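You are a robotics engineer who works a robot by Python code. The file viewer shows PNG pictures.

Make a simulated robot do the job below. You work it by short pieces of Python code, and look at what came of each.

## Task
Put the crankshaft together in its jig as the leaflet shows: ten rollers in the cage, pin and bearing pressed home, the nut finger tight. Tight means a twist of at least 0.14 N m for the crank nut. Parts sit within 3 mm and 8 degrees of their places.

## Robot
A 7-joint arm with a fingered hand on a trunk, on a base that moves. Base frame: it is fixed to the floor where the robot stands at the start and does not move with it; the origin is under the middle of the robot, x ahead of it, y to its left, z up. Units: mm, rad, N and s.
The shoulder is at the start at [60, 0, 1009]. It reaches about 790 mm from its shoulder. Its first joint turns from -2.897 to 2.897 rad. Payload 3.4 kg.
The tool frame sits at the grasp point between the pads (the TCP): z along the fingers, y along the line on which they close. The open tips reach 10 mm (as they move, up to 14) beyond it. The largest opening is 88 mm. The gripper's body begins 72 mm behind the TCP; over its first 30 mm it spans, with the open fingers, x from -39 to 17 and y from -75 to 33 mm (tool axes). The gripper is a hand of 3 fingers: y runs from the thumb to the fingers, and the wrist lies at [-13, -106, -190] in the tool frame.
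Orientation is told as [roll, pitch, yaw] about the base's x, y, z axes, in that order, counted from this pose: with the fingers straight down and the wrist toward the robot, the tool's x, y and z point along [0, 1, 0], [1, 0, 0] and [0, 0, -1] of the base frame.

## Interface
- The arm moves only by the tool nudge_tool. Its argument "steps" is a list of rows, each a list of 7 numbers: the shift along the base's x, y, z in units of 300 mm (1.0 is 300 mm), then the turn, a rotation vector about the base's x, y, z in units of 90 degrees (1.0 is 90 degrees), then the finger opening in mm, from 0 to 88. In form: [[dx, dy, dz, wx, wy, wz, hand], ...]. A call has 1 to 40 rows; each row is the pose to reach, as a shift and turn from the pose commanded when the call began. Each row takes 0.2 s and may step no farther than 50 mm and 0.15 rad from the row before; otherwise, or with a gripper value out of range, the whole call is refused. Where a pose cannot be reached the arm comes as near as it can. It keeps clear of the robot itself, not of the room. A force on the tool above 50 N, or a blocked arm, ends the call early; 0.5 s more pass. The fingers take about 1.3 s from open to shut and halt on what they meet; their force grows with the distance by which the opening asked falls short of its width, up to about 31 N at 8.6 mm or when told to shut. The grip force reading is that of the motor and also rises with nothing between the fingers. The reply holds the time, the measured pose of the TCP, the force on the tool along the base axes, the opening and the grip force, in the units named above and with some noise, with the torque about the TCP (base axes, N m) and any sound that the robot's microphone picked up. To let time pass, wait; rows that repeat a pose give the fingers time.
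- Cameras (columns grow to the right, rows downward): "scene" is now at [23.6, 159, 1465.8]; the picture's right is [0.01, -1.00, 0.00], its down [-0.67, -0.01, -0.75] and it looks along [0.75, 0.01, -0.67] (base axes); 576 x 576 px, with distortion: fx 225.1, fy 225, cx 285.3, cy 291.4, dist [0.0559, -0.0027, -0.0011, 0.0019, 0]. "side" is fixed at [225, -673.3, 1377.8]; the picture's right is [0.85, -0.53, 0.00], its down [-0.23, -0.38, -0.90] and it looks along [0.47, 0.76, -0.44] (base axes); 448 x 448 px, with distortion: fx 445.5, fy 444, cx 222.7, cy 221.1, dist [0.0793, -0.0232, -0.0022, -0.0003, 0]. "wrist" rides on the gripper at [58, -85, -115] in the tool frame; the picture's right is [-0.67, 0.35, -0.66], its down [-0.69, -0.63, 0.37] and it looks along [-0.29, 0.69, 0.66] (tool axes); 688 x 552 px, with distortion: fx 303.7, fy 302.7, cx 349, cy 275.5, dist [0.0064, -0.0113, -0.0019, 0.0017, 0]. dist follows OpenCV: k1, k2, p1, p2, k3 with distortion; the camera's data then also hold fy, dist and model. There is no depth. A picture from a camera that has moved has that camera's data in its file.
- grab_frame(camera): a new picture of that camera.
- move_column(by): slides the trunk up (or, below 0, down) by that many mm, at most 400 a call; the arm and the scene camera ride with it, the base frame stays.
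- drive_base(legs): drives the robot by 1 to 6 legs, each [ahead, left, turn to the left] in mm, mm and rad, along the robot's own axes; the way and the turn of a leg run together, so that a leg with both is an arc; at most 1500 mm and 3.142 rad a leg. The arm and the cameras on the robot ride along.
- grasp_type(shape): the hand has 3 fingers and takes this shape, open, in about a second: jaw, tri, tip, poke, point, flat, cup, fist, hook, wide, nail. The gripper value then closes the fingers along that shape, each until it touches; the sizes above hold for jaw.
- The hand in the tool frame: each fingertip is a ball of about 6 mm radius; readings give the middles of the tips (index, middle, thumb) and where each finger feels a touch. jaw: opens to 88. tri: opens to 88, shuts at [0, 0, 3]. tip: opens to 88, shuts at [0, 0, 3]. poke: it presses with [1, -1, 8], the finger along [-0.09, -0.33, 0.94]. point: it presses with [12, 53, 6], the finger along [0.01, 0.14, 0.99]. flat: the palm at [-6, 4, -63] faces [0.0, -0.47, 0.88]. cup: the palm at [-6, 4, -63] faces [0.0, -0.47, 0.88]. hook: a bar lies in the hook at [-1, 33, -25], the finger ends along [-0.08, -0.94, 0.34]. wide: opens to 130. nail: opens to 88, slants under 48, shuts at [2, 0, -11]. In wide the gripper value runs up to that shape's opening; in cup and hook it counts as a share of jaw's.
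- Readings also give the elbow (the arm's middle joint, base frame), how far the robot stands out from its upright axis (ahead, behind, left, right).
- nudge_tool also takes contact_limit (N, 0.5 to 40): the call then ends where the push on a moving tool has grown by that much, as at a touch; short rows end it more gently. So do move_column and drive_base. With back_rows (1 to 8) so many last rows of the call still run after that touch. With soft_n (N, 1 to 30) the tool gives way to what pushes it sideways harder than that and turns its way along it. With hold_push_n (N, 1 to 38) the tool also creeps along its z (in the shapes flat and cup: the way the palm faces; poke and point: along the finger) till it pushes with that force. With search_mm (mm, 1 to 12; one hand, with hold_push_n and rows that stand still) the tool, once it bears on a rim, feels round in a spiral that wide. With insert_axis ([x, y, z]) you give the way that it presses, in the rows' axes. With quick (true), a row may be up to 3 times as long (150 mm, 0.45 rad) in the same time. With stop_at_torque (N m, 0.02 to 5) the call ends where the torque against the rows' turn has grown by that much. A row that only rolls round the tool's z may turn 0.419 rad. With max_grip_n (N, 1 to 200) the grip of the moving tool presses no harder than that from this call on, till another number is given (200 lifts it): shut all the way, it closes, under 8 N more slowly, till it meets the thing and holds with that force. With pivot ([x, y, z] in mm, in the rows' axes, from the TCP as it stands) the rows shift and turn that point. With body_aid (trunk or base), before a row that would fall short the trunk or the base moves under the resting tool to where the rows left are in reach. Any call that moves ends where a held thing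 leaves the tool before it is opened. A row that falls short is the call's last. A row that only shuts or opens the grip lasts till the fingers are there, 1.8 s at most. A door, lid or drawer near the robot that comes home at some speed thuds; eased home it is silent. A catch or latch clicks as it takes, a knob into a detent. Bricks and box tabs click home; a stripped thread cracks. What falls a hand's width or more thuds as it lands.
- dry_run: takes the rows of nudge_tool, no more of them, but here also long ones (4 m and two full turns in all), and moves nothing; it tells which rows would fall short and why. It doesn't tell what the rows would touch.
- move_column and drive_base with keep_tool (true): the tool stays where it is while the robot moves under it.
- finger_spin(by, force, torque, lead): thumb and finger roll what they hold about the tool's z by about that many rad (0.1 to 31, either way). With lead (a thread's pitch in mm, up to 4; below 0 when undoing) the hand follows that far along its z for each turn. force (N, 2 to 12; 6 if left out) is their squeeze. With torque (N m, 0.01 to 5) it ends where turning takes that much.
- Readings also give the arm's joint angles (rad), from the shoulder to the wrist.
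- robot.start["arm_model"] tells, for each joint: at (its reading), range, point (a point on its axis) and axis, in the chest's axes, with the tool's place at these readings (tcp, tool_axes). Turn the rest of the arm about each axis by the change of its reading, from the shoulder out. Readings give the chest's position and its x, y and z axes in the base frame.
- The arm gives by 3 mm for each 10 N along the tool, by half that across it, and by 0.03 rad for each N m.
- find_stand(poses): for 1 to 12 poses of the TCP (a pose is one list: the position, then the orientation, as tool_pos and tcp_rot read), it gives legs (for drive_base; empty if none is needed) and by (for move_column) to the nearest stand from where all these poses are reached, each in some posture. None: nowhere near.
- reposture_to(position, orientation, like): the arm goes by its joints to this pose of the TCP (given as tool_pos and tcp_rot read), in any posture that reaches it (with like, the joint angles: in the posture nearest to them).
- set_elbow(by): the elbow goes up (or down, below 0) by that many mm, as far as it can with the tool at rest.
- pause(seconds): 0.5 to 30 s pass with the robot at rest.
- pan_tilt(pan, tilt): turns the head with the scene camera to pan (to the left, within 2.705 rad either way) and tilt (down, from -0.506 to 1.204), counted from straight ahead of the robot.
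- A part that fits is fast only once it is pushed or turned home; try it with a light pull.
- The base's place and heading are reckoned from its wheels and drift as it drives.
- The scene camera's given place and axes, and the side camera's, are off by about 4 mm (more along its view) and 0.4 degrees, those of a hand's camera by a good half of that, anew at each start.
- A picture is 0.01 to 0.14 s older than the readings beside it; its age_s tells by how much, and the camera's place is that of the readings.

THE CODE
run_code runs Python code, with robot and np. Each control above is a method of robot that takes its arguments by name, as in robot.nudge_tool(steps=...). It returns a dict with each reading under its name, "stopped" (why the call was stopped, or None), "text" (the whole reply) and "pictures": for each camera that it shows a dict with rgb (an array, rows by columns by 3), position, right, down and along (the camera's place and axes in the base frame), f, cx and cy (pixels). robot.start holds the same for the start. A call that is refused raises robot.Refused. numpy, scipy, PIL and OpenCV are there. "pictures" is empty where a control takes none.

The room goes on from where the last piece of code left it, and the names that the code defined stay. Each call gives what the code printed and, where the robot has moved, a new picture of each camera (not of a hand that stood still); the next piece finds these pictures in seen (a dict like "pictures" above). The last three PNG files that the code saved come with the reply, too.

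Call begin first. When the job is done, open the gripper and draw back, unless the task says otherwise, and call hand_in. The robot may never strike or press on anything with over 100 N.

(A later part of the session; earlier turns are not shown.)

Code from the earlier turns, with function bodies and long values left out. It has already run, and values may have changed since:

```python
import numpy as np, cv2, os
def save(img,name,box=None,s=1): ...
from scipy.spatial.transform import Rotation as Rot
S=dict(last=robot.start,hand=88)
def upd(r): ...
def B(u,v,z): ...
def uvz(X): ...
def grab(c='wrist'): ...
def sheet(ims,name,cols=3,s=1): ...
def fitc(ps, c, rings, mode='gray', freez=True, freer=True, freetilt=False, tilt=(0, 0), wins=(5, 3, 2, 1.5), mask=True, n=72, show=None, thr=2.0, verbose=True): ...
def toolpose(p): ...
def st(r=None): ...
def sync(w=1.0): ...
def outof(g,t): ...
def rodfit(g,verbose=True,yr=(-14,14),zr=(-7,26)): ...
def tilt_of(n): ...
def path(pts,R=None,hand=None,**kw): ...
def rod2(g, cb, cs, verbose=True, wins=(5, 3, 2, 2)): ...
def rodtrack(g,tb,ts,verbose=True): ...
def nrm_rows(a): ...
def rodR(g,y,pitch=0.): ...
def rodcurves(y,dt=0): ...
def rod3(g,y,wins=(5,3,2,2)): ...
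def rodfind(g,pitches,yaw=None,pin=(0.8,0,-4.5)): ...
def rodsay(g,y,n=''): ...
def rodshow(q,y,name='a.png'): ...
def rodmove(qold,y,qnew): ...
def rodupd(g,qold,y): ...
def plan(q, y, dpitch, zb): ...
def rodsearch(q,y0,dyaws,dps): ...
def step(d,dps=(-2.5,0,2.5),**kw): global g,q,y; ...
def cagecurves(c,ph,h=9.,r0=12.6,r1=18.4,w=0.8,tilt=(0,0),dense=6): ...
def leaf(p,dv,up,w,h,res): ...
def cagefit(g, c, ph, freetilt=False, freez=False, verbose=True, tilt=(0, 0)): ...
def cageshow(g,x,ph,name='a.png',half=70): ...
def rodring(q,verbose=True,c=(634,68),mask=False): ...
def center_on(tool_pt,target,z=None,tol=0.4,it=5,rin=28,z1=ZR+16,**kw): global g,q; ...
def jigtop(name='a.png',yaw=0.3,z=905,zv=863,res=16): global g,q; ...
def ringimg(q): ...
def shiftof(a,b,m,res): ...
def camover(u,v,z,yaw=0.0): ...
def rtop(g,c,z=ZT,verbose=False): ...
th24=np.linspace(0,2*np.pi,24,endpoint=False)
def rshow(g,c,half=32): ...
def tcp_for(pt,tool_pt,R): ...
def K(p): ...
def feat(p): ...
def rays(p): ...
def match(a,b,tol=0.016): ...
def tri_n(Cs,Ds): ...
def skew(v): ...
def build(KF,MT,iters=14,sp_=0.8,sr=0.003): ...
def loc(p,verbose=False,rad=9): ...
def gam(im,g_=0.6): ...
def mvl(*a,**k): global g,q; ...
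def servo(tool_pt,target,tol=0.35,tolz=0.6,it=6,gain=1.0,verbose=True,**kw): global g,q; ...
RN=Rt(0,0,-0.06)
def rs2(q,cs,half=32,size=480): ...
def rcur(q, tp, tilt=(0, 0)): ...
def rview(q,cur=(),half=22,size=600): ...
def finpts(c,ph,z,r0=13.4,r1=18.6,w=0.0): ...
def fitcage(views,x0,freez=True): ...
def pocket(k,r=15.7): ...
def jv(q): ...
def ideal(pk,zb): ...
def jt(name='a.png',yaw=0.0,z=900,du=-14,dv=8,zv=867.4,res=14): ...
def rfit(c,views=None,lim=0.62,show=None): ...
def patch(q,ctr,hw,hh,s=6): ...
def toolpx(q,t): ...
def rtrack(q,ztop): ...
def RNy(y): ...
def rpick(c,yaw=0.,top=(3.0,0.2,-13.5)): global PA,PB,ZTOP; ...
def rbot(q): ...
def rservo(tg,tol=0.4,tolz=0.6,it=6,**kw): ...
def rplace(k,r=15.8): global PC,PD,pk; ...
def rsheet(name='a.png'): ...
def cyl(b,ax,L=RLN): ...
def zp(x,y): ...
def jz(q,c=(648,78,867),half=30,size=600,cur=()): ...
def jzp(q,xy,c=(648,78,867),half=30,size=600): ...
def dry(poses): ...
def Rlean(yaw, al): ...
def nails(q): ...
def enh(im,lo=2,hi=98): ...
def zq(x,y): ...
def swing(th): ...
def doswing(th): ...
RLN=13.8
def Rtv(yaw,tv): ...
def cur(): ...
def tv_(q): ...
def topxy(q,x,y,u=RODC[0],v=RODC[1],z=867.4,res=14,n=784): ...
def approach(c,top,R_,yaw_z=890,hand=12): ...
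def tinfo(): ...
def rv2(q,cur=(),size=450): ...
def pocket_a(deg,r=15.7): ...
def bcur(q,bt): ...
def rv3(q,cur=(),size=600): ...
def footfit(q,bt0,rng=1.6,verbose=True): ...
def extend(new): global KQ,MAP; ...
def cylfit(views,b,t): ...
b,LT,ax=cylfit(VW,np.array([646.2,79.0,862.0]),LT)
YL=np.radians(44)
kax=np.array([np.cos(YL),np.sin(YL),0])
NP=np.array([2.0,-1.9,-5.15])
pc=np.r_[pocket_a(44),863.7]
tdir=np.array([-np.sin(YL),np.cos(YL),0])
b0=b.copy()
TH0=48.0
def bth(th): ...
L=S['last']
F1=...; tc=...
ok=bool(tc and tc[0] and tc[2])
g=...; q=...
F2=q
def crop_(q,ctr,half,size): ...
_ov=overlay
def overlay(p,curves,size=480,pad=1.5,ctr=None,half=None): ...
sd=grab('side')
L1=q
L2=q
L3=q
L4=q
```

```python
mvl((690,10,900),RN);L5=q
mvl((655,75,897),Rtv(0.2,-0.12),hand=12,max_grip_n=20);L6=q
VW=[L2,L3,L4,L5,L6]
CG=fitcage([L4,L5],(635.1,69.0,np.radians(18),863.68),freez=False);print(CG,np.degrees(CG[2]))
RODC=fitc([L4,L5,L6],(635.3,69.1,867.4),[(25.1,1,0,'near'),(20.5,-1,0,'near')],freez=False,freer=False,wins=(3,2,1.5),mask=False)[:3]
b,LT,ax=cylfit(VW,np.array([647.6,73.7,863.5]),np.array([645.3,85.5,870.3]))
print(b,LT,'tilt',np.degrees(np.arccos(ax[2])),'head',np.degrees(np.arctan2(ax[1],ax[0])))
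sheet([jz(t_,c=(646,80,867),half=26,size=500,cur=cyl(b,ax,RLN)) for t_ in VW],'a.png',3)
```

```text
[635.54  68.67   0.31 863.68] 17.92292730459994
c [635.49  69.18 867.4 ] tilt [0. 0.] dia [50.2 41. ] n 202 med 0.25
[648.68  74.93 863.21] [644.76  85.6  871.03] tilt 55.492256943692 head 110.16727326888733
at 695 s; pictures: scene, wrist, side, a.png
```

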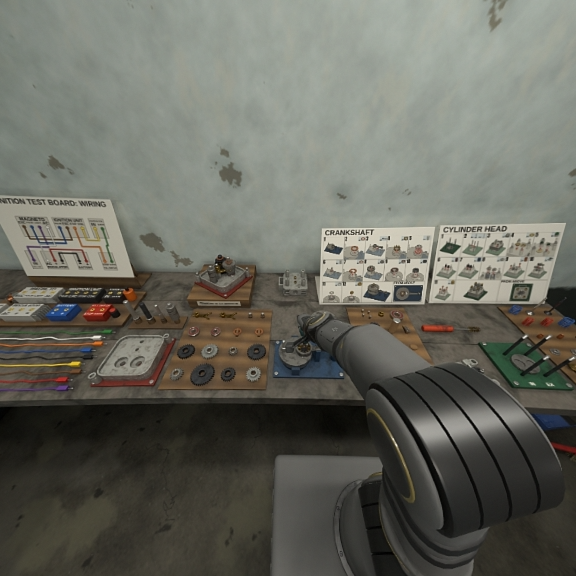

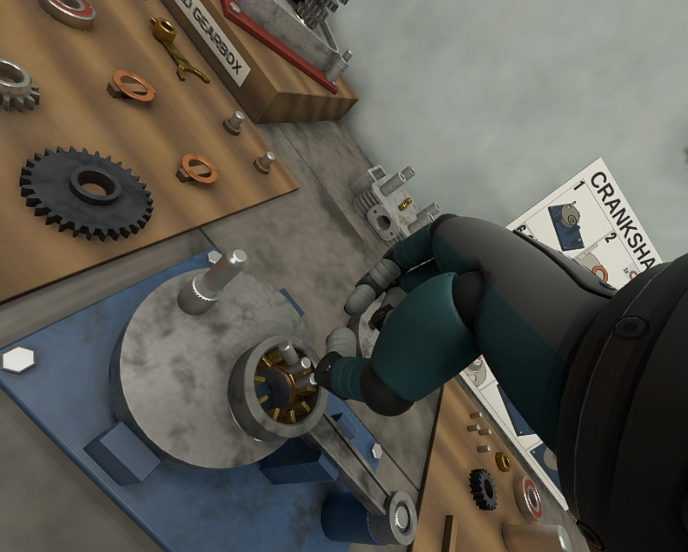

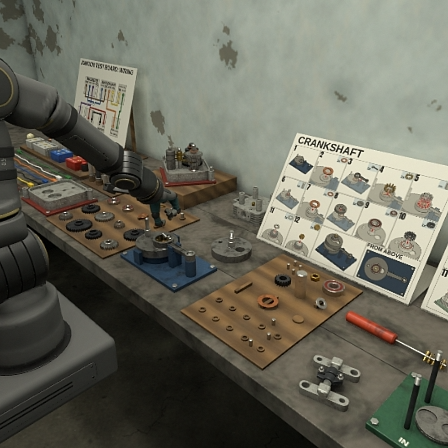

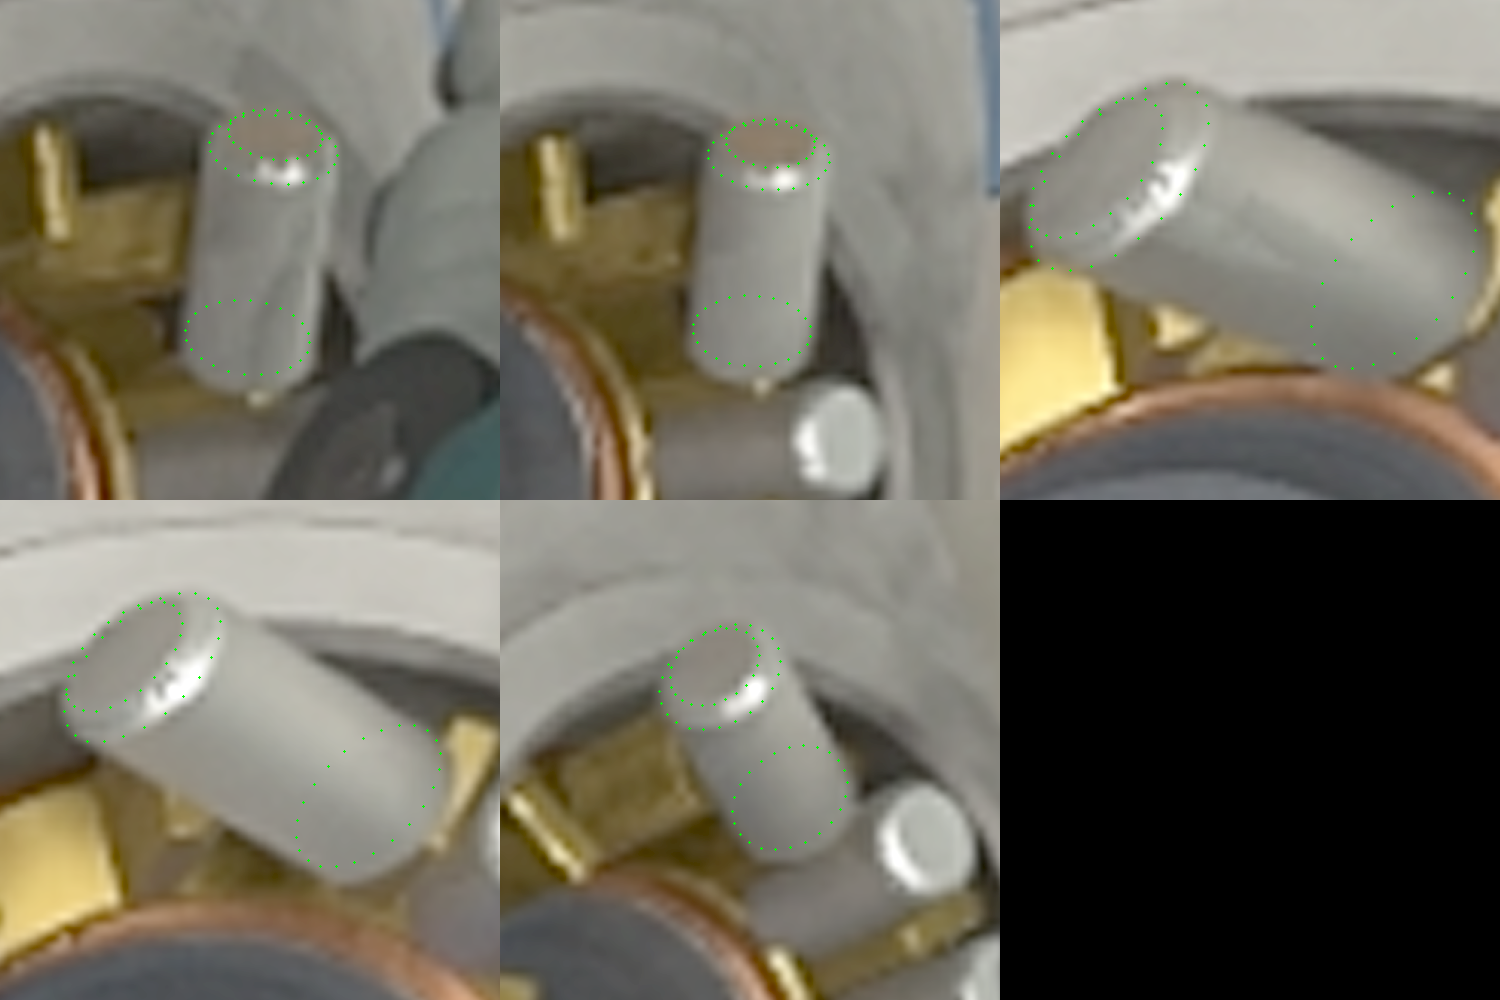

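```python
RLN=14.3
RS_=Rtv(0.33,-0.10);IB=np.array([2.6,12.6,-10.3])
n_=ax.copy();eup=np.array([0,0,1.])-n_[2]*n_;eup/=np.linalg.norm(eup);hz=np.r_[n_[:2]/np.hypot(*n_[:2]),0]
C0_=LT+0.6*eup+5.6*n_;print(C0_)
st0=C0_+3.0*hz
mvl(tcp_for(st0+[0,0,14],IB,RS_),RS_)
print(q['tips'])
cc=toolpose(q);ib=cc[0]+cc[1]@IB
def ballcur(q,t,r):
    t0,tR=toolpose(q);c=t0+tR@np.array(t);d=c-q['position'];d/=np.linalg.norm(d);e1=np.cross(d,[0,0,1]);e1/=np.linalg.norm(e1);e2=np.cross(d,e1)
    return c+r*(np.cos(th24)[:,None]*e1+np.sin(th24)[:,None]*e2)
servo(IB,st0+[0,0,6],tol=0.6,tolz=1,it=3,gain=0.9,step=4)
servo(IB,st0,tol=0.45,tolz=0.35,it=8,gain=0.8,step=2,contact_limit=1);tinfo();M0=q
save(jz(q,c=(644,86,872),half=34,size=800,cur=cyl(LT-RLN*ax,ax,RLN)+[ballcur(q,IB,5.3)]),'a.png')
```

```text
[643.28  89.61 874.69]
[[1.6, 12.2, -9.8], [-7.3, -3.4, -39.5], [1.8, -12.8, -11.3]]
  err [-0.17  0.31 -7.37] sig 0.05
  err [-0.19 -0.15 -0.82] sig 0.05
  err [-0.19 -0.15 -6.82] sig 0.05
  err [ 0.99  0.06 -1.55] sig 0.05
at [632.04  88.61 862.44] cmd [632.69  87.81 862.78] t 698.9 gap 9.9 grip 0.1 tips [[1.6, 12.2, -9.8], [-7.3, -3.4, -39.5], [1.8, -12.8, -11.3]] touch None F [-0.39, -0.3, 0.87] T [0.01, -0.02, 0.0] stop stopped in row 3: the force on the tool changed by as much as was asked; the commanded pose now lies on the row's line, as far along as the tool got
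STOP
  t 698.9 gap 9.9 grip 0.1 tips [ 1.6 12.2 -9.8] [  1.8 -12.8 -11.3] touch None F [-0.39, -0.3, 0.87] stopped in row 3: the force on the tool changed by as much as was asked; the commanded pose now lies on the row's line, as far along as the tool got
at 699 s; pictures: scene, wrist, side, a.png
```

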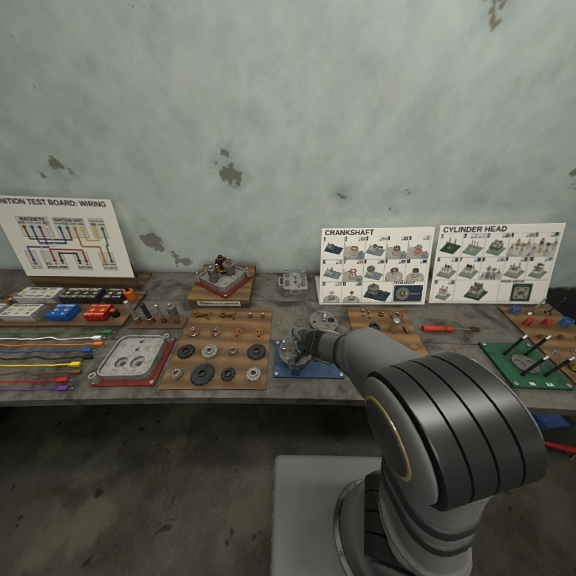

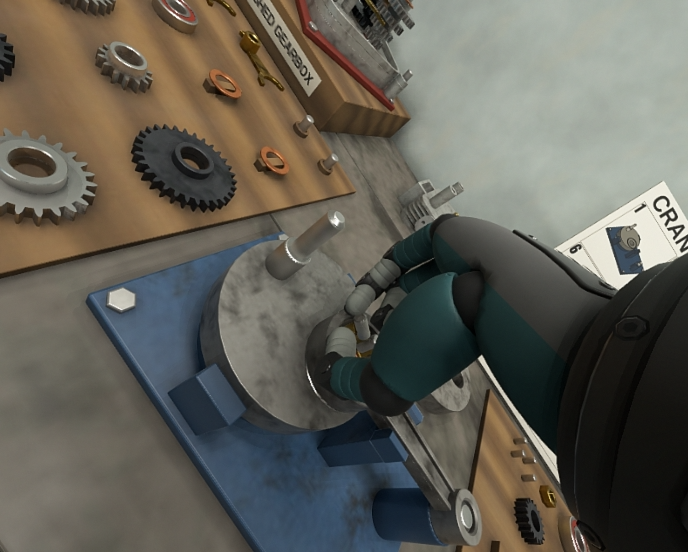

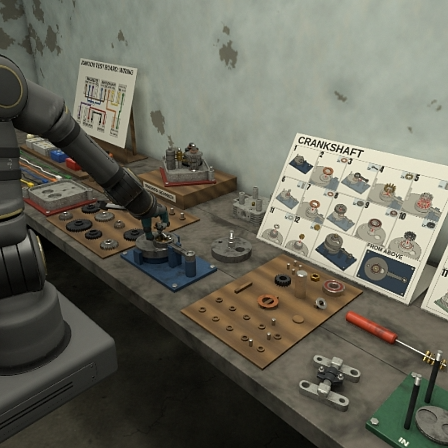

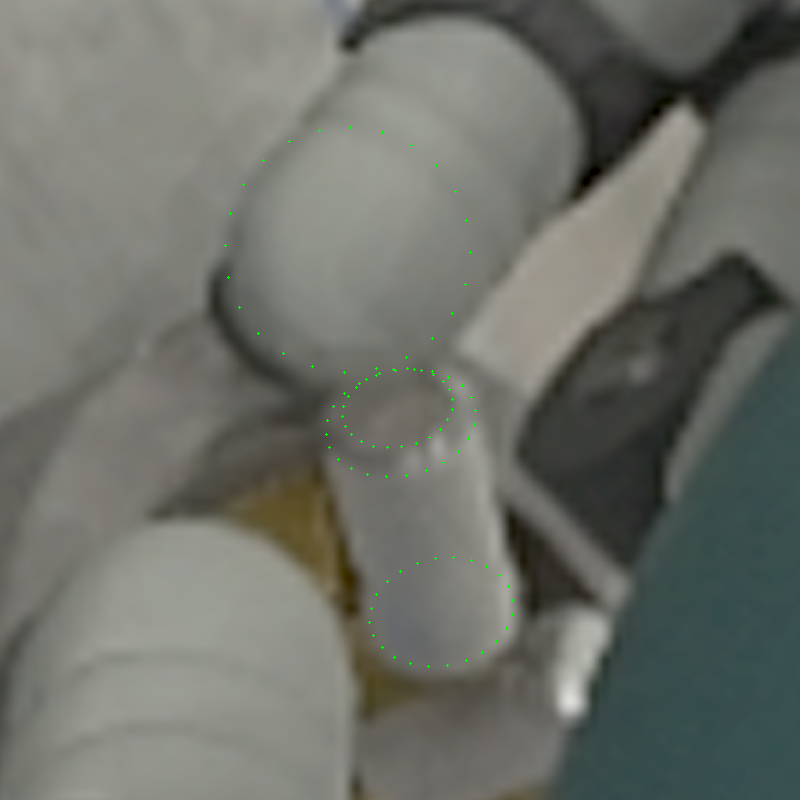

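```python
IB=np.array([2.3,12.4,-10.3]);RS_=Rtv(0.33,-0.01)
mvl(d=(0,0.5,3),step=1.5)
mvl(tcp_for(st0+0.5*hz+[0,0,3],IB,RS_),RS_,astep=0.04)
e=servo(IB,st0,tol=0.45,tolz=0.35,it=8,gain=0.8,step=2,contact_limit=1.3);tinfo();M0=q
def sweep(pts,seg=1.0,**kw):
    global g,q
    p0=outof(q,IB);P=[p0]+[np.array(p_,float) for p_ in pts];rows=[]
    for a_,b_ in zip(P[:-1],P[1:]):
        n=max(1,int(np.ceil(np.linalg.norm(b_-a_)/seg)))
        for i in range(1,n+1): rows.append([float(x) for x in list(B(*(a_+(b_-a_)*i/n-p0))/300)+[0,0,0,S['hand']]])
    rows+=[rows[-1]]*2
    r=upd(robot.nudge_tool(steps=rows,**kw));S['cp']=S['cp']+B(*(P[-1]-p0));g=sync(1.0 if r['stopped'] else 0.25);q=loc(g);tinfo();print('  ball at',outof(q,IB))
if np.linalg.norm(e)<0.8 and not S['last']['stopped']:
    sweep([C0_+0.5*hz,(645.0,85.6,876.6)]);M1=q
    sheet([jz(t_,c=(646,82,870),half=34,size=700,cur=cyl(LT-RLN*ax,ax,RLN)) for t_ in (M0,M1)],'a.png',2)
```

```text
err [ 0.99  0.08 -4.17] sig 0.04
  err [ 0.49  0.19 -0.58] sig 0.04
  err [ 0.48  0.12 -0.59] sig 0.05
  err [-0.62 -0.18 -0.09] sig 0.04
  err [-0.26  0.23  0.1 ] sig 0.04
  t 704.6 gap 9.9 grip 0.2 tips [ 1.6 12.2 -9.8] [  1.8 -12.8 -11.3] touch None F [0.12, 0.02, 0.2] 
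  t 706.9 gap 12.7 grip 0.0 tips [ 2.3 11.8 -9.7] [  1.8 -12.8 -11.3] touch [[-1.3, 10.2, -5.7], None, None] F [0.08, 0.83, 0.4] 
  ball at [645.54  86.19 876.33]
at 707 s; pictures: scene, wrist, side, a.png
```

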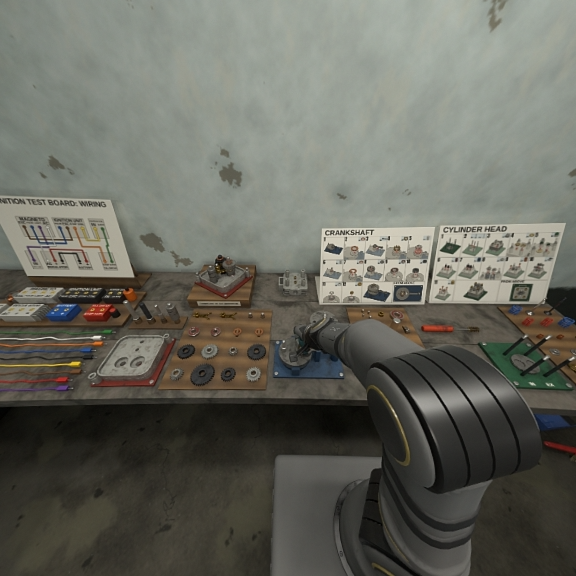

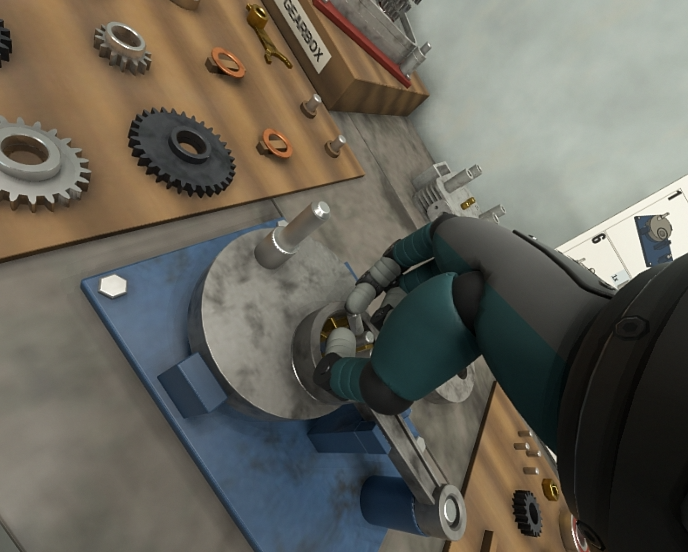

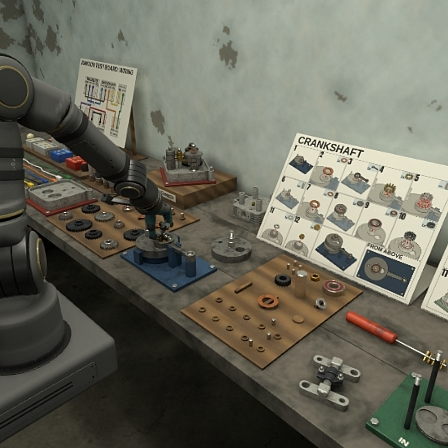

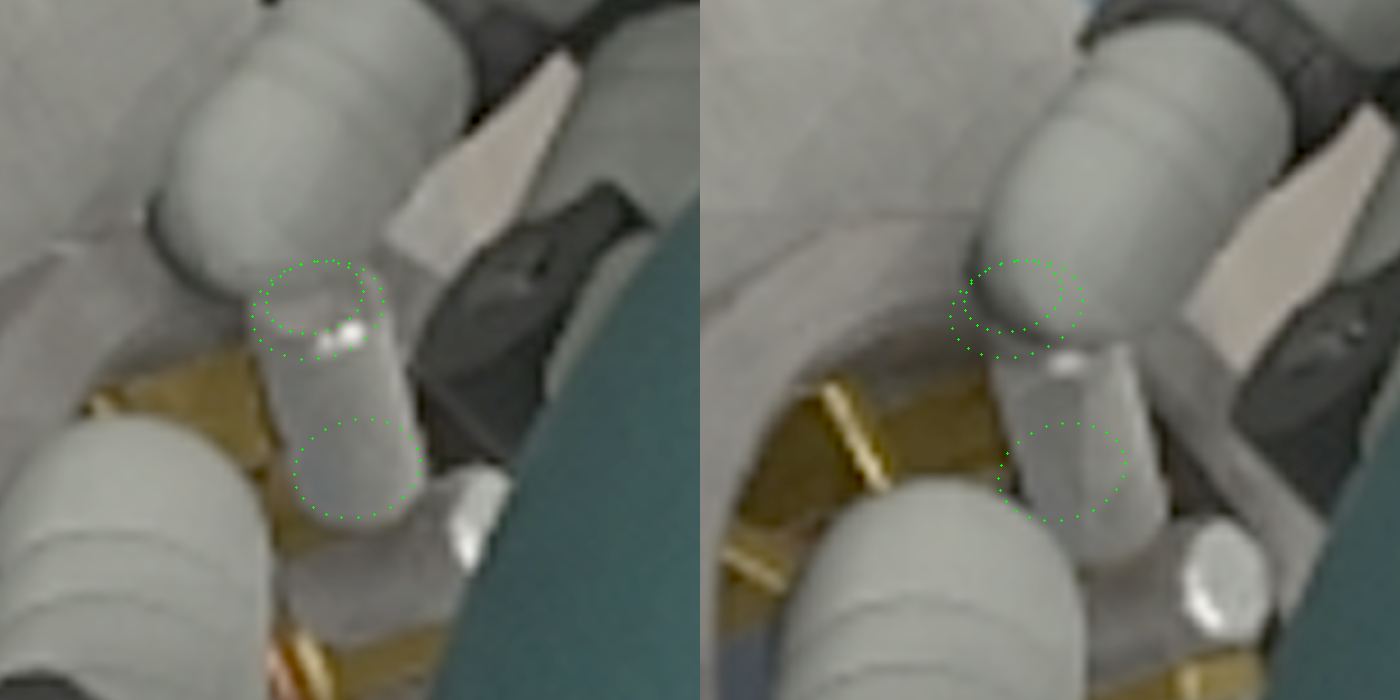

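```python
p_=outof(q,IB);print(outof(q,(-1.3,10.2,-5.7)))
sweep([p_+2.3*np.array([0.1,-0.53,0.84])],seg=0.8);M2=q
sheet([jz(t_,c=(646,80,870),half=34,size=700,cur=cyl(LT-RLN*ax,ax,RLN)) for t_ in (M1,M2)],'a.png',2)
```

```text
[644.68  82.1  871.69]
  t 710.9 gap 12.8 grip 0.1 tips [ 2.1 12.9 -9.7] [  2.7 -13.3 -10.7] touch None F [0.31, 0.23, 0.15] 
  ball at [645.68  84.5  877.81]
at 711 s; pictures: scene, wrist, side, a.png
```

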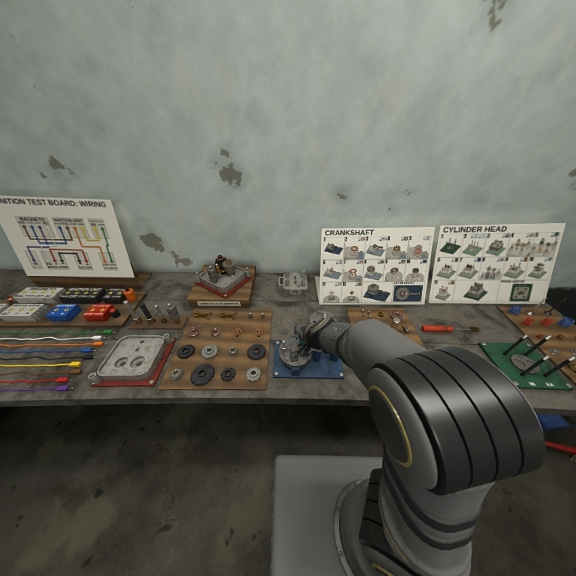

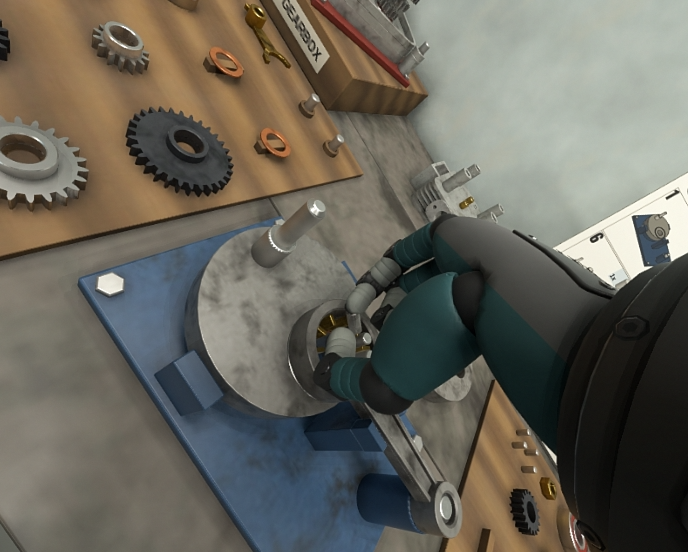

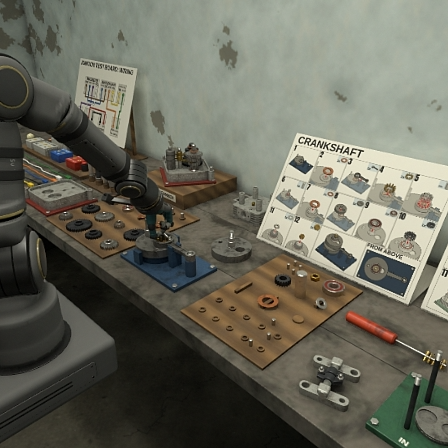

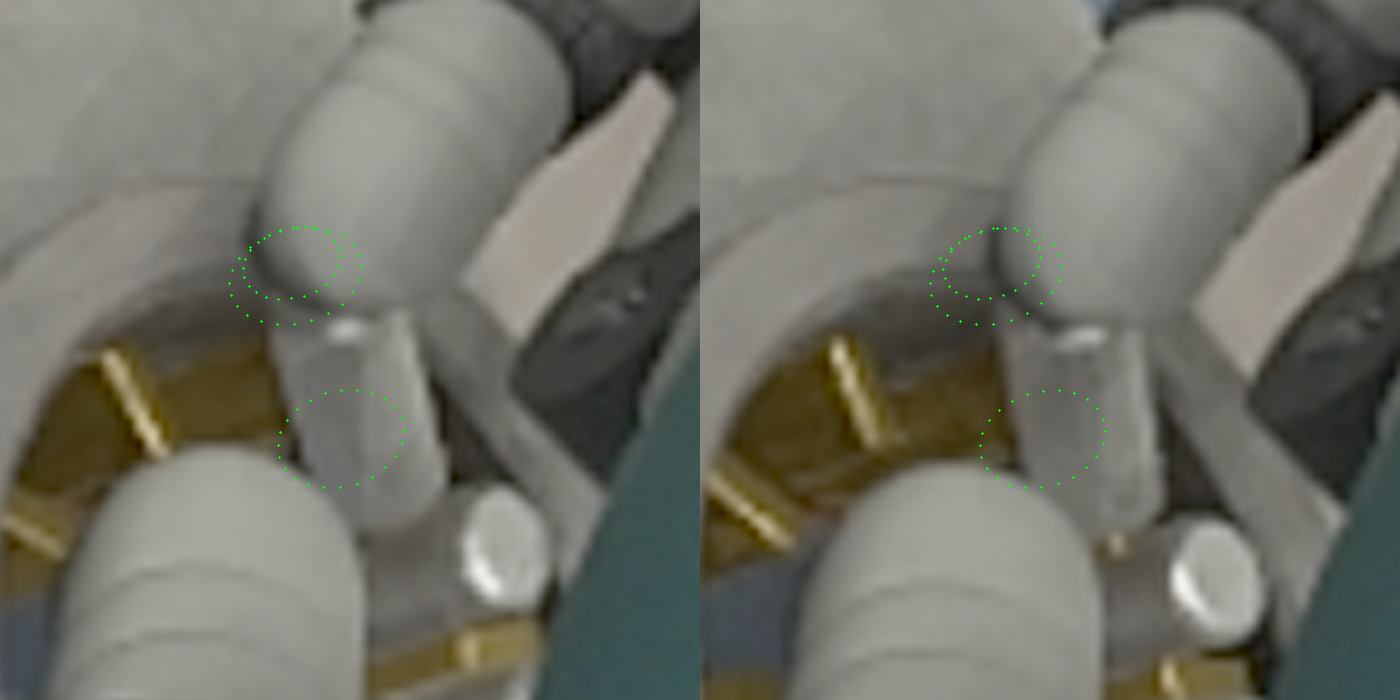

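```python
p_=outof(q,IB)
sweep([p_+np.array([0.45,-2.0,1.2])],seg=0.8);M3=q
sheet([jz(t_,c=(646,80,870),half=34,size=700,cur=cyl(LT-RLN*ax,ax,RLN)) for t_ in (M2,M3)],'a.png',2)
```

```text
t 714.9 gap 12.8 grip 0.1 tips [ 2.1 12.9 -9.7] [  2.7 -13.3 -10.7] touch None F [0.17, -0.35, -0.24] 
  ball at [646.1   82.53 878.34]
at 715 s; pictures: scene, wrist, side, a.png
```

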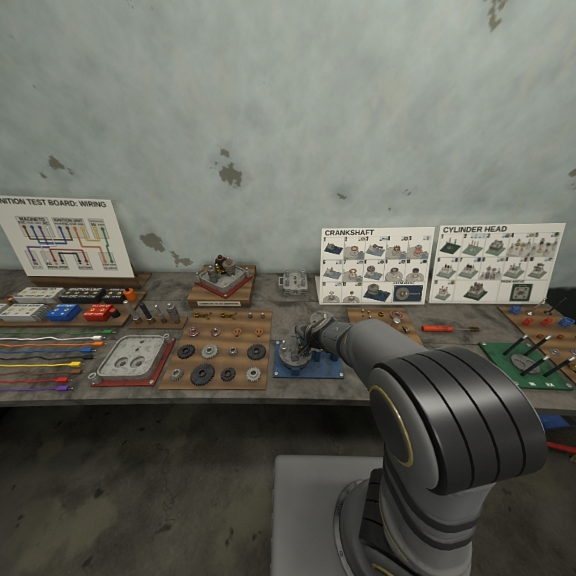

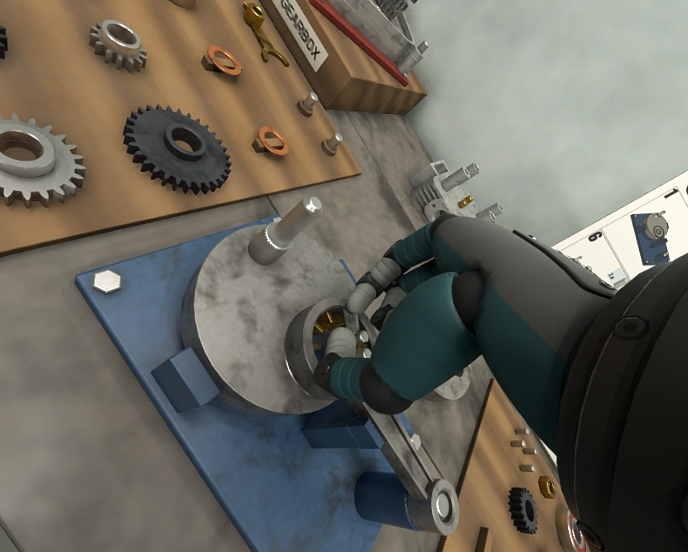

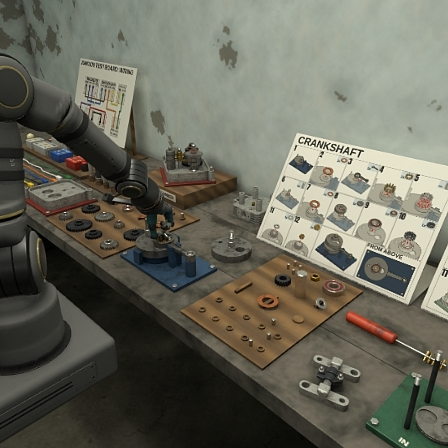

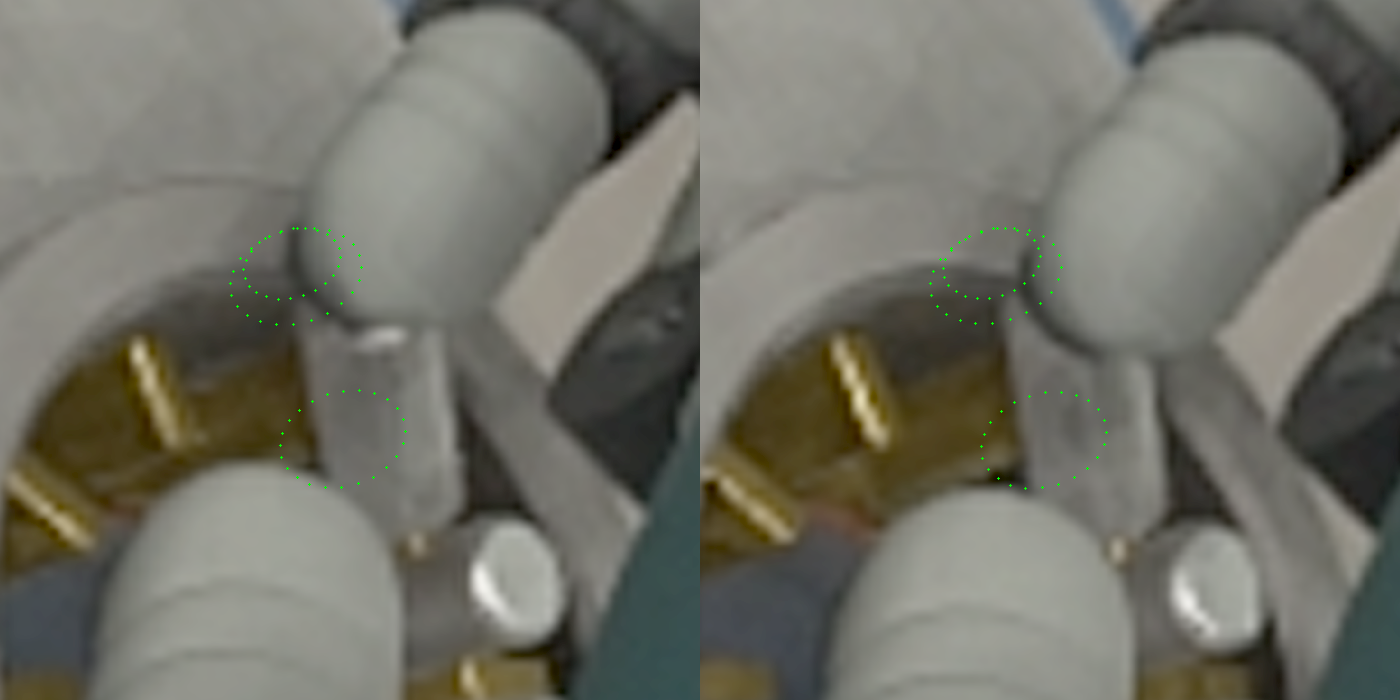

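```python
mvl(d=(-1,1.5,4),step=1.5);N1=q
mvl(d=(0,-8,14),step=6);N2=q
mvl((690,10,900),RN);N3=q
jt('b.png');N4=q
VW=[N2,N3,N4]
sheet([jz(t_,c=(648,77,867),half=26,size=500) for t_ in [N1]+VW],'a.png',4)
```

```text
at 720 s; pictures: scene, wrist, side, b.png, a.png
```

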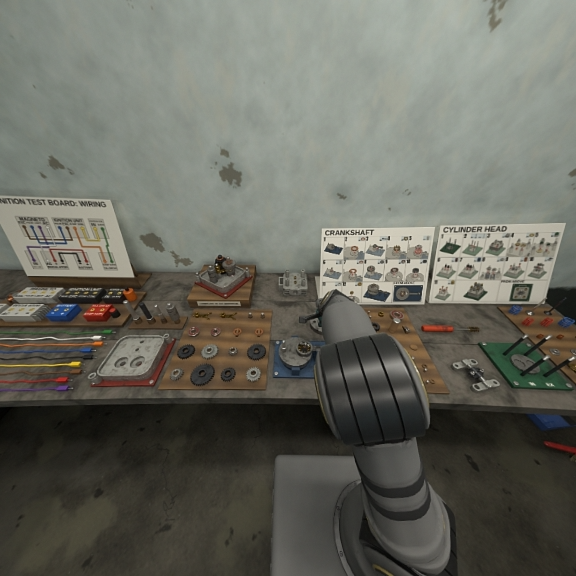

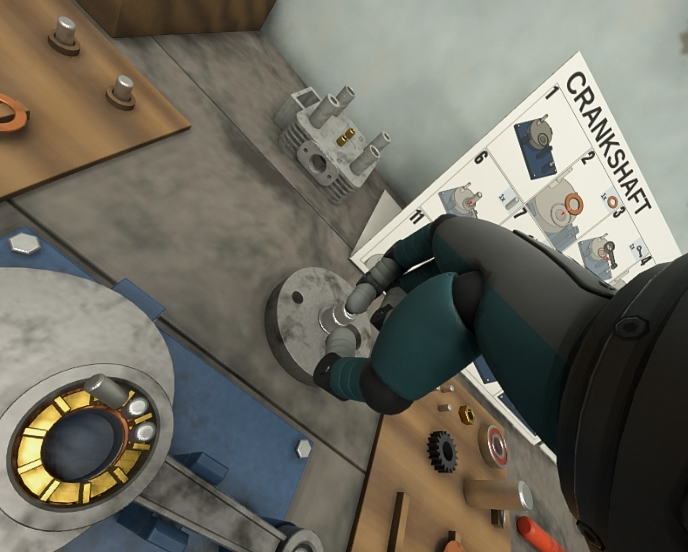

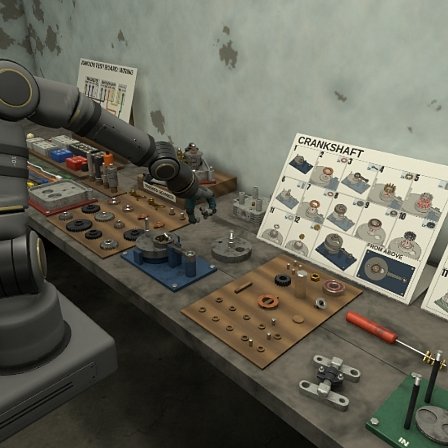

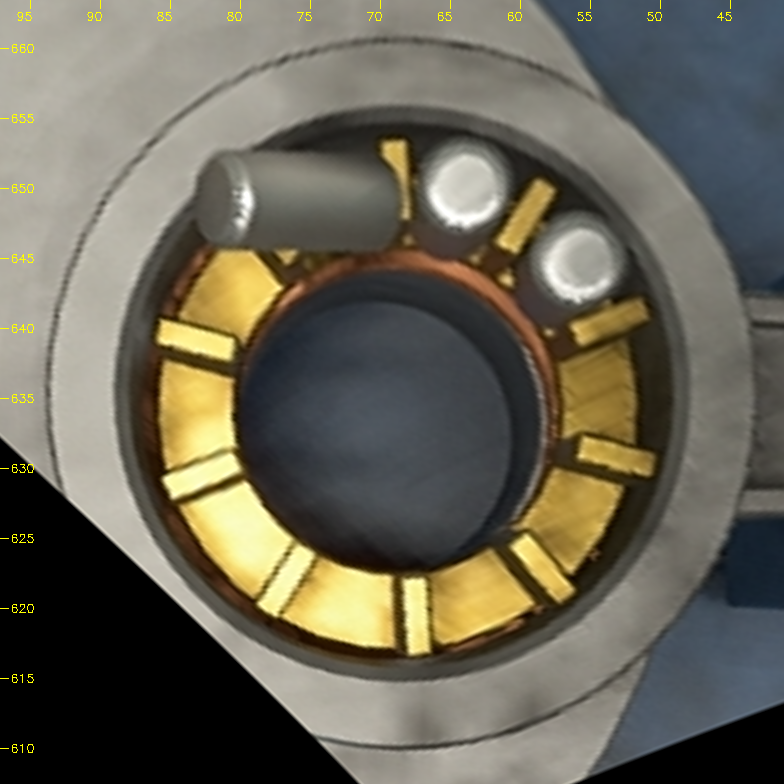

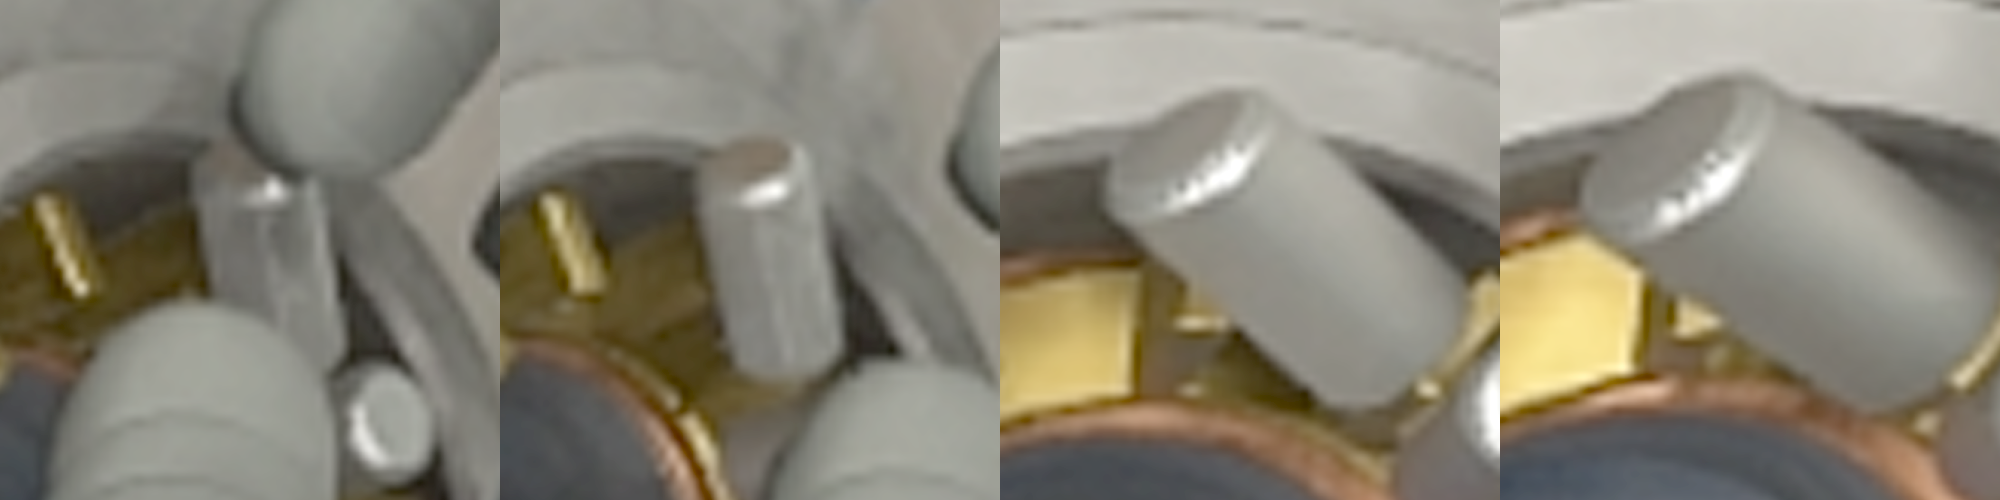

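```python
CG=fitcage([N3,N4],(635.1,68.2,np.radians(2),863.68),freez=False);print(CG,np.degrees(CG[2]))
RODC=fitc([N3,N4,N2],(635.3,68.3,867.4),[(25.1,1,0,'near'),(20.5,-1,0,'near')],freez=False,freer=False,wins=(3,2,1.5),mask=False)[:3]
b,LT,ax=cylfit(VW,np.array([649.5,70.0,863.0]),np.array([648.7,81.6,871.0]))
print(b,LT,'tilt',np.degrees(np.arccos(ax[2])),'head',np.degrees(np.arctan2(ax[1],ax[0])))
mvl(d=(0,0,20))
r=upd(robot.grasp_type(shape='point'));S['hand']=88
mvl(hand=0,max_grip_n=20);st();print(q['tips'])
IB=np.array(q['tips'][0]);RP_=Rtv(1.15,0.0)
mvl(tcp_for((660,80,925),IB,RP_),RP_)
mvl(tcp_for((649,88,892),IB,RP_),RP_);print(q['nin'],q['sig'],q['tips']);O0=q
sheet([jz(t_,c=(648,77,867),half=26,size=500,cur=cyl(b,ax,RLN)) for t_ in VW]+[gam(overlay(q,[ballcur(q,IB,5.4)]+cyl(b,ax,RLN),size=500,half=45,ctr=toolpx(q,IB+[0,0,8])),0.7)],'a.png',2)
```

```text
[635.31  67.97   0.05 863.68] 2.697437253831805
c [635.33  68.48 867.4 ] tilt [0. 0.] dia [50.2 41. ] n 190 med 0.25
[649.81  70.08 862.84] [648.44  81.81 870.9 ] tilt 55.71953389719022 head 96.65647393901428
t 727.8 gap 80.7 grip 0.1 tips [[11.4, 53.7, -0.4], [-8.7, -5.9, -47.9], [15.2, 25.9, -22.4]] touch None F [0.12, 0.05, 0.07] T [0.02, -0.02, -0.02] stop None
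[[11.4, 53.7, -0.4], [-8.7, -5.9, -47.9], [15.2, 25.9, -22.4]]
158 0.09721270594848562 [[11.4, 53.7, -0.4], [-8.7, -5.9, -47.9], [15.2, 25.9, -22.4]]
at 732 s; pictures: scene, wrist, side, a.png
```

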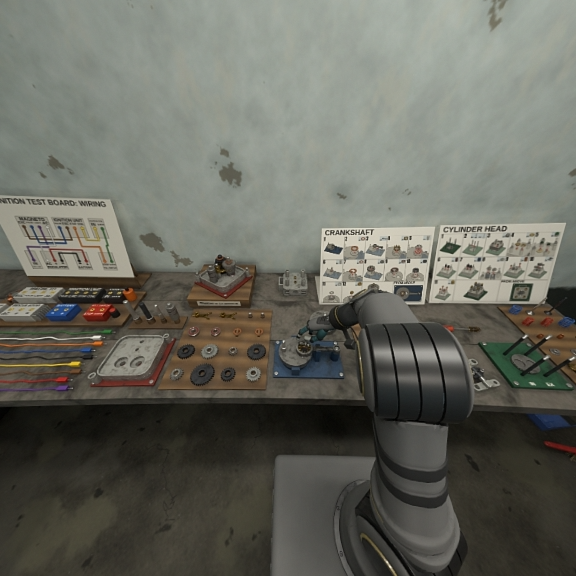

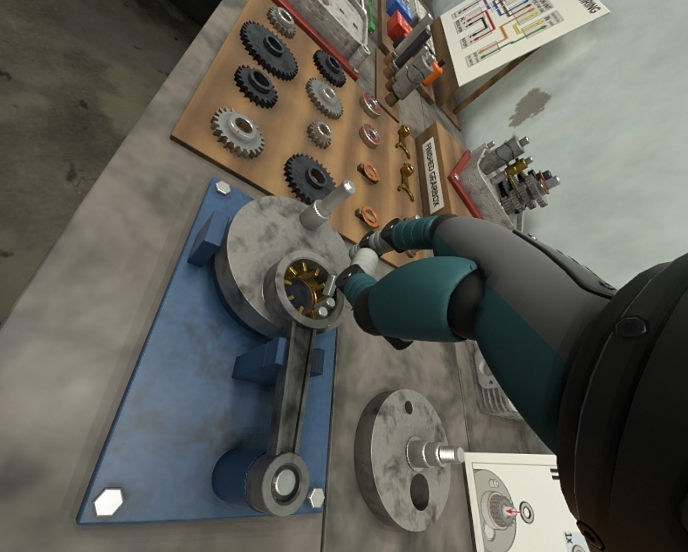

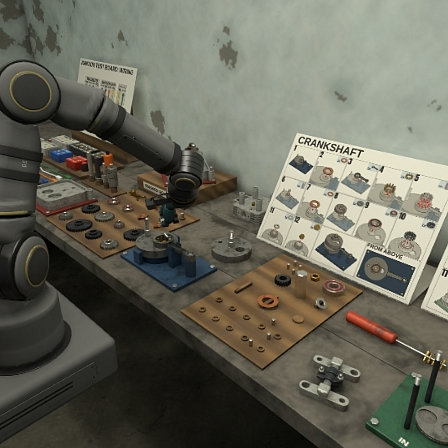

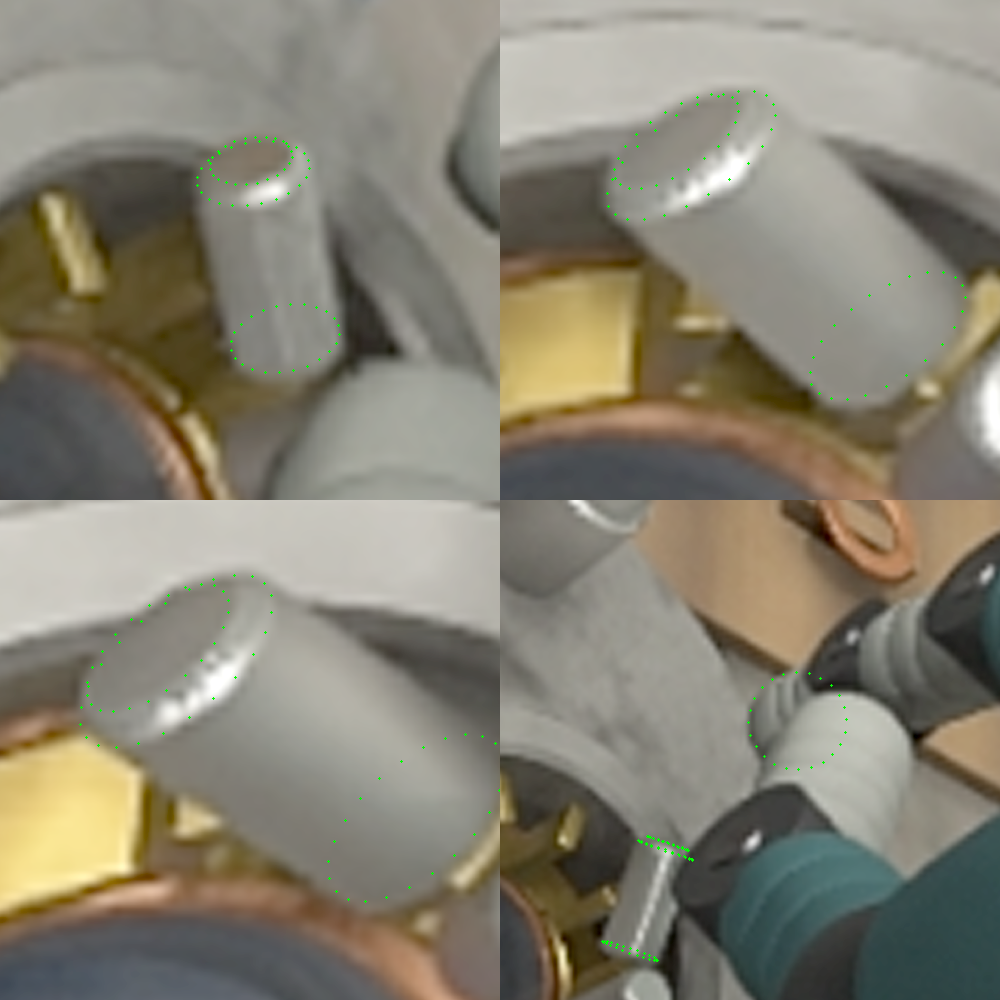

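```python
mvl(hand=88);print(q['tips'])
IB=np.array([11.7,53.2,-0.2])
n_=ax.copy();eup=np.array([0,0,1.])-n_[2]*n_;eup/=np.linalg.norm(eup);hz=np.r_[n_[:2]/np.hypot(*n_[:2]),0]
C0_=LT+0.0*eup+5.5*n_;st0=C0_+2.5*hz+[0,0,0.2];print(C0_)
servo(IB,st0+[0,0,7],tol=0.7,tolz=1,it=3,gain=0.9,step=4,contact_limit=2);tinfo();O1=q
save(gam(overlay(q,[ballcur(q,IB,5.4)]+cyl(b,ax,RLN),size=800,half=45,ctr=toolpx(q,IB+[0,-5,5])),0.7),'a.png')
```

```text
[[11.4, 53.7, -0.4], [-8.7, -5.9, -47.9], [15.2, 25.9, -22.4]]
[647.92  86.33 873.99]
  err [ -0.5    1.2  -11.08] sig 0.09
  err [-0.1   0.08 -1.47] sig 0.09
  err [ 0.11  0.55 -0.25] sig 0.09
  t 734.4 gap 80.7 grip 0.1 tips [11.4 53.7 -0.4] [ 15.2  25.9 -22.4] touch None F [-0.12, 0.07, 0.01]
at 734 s; pictures: scene, wrist, side, a.png
```

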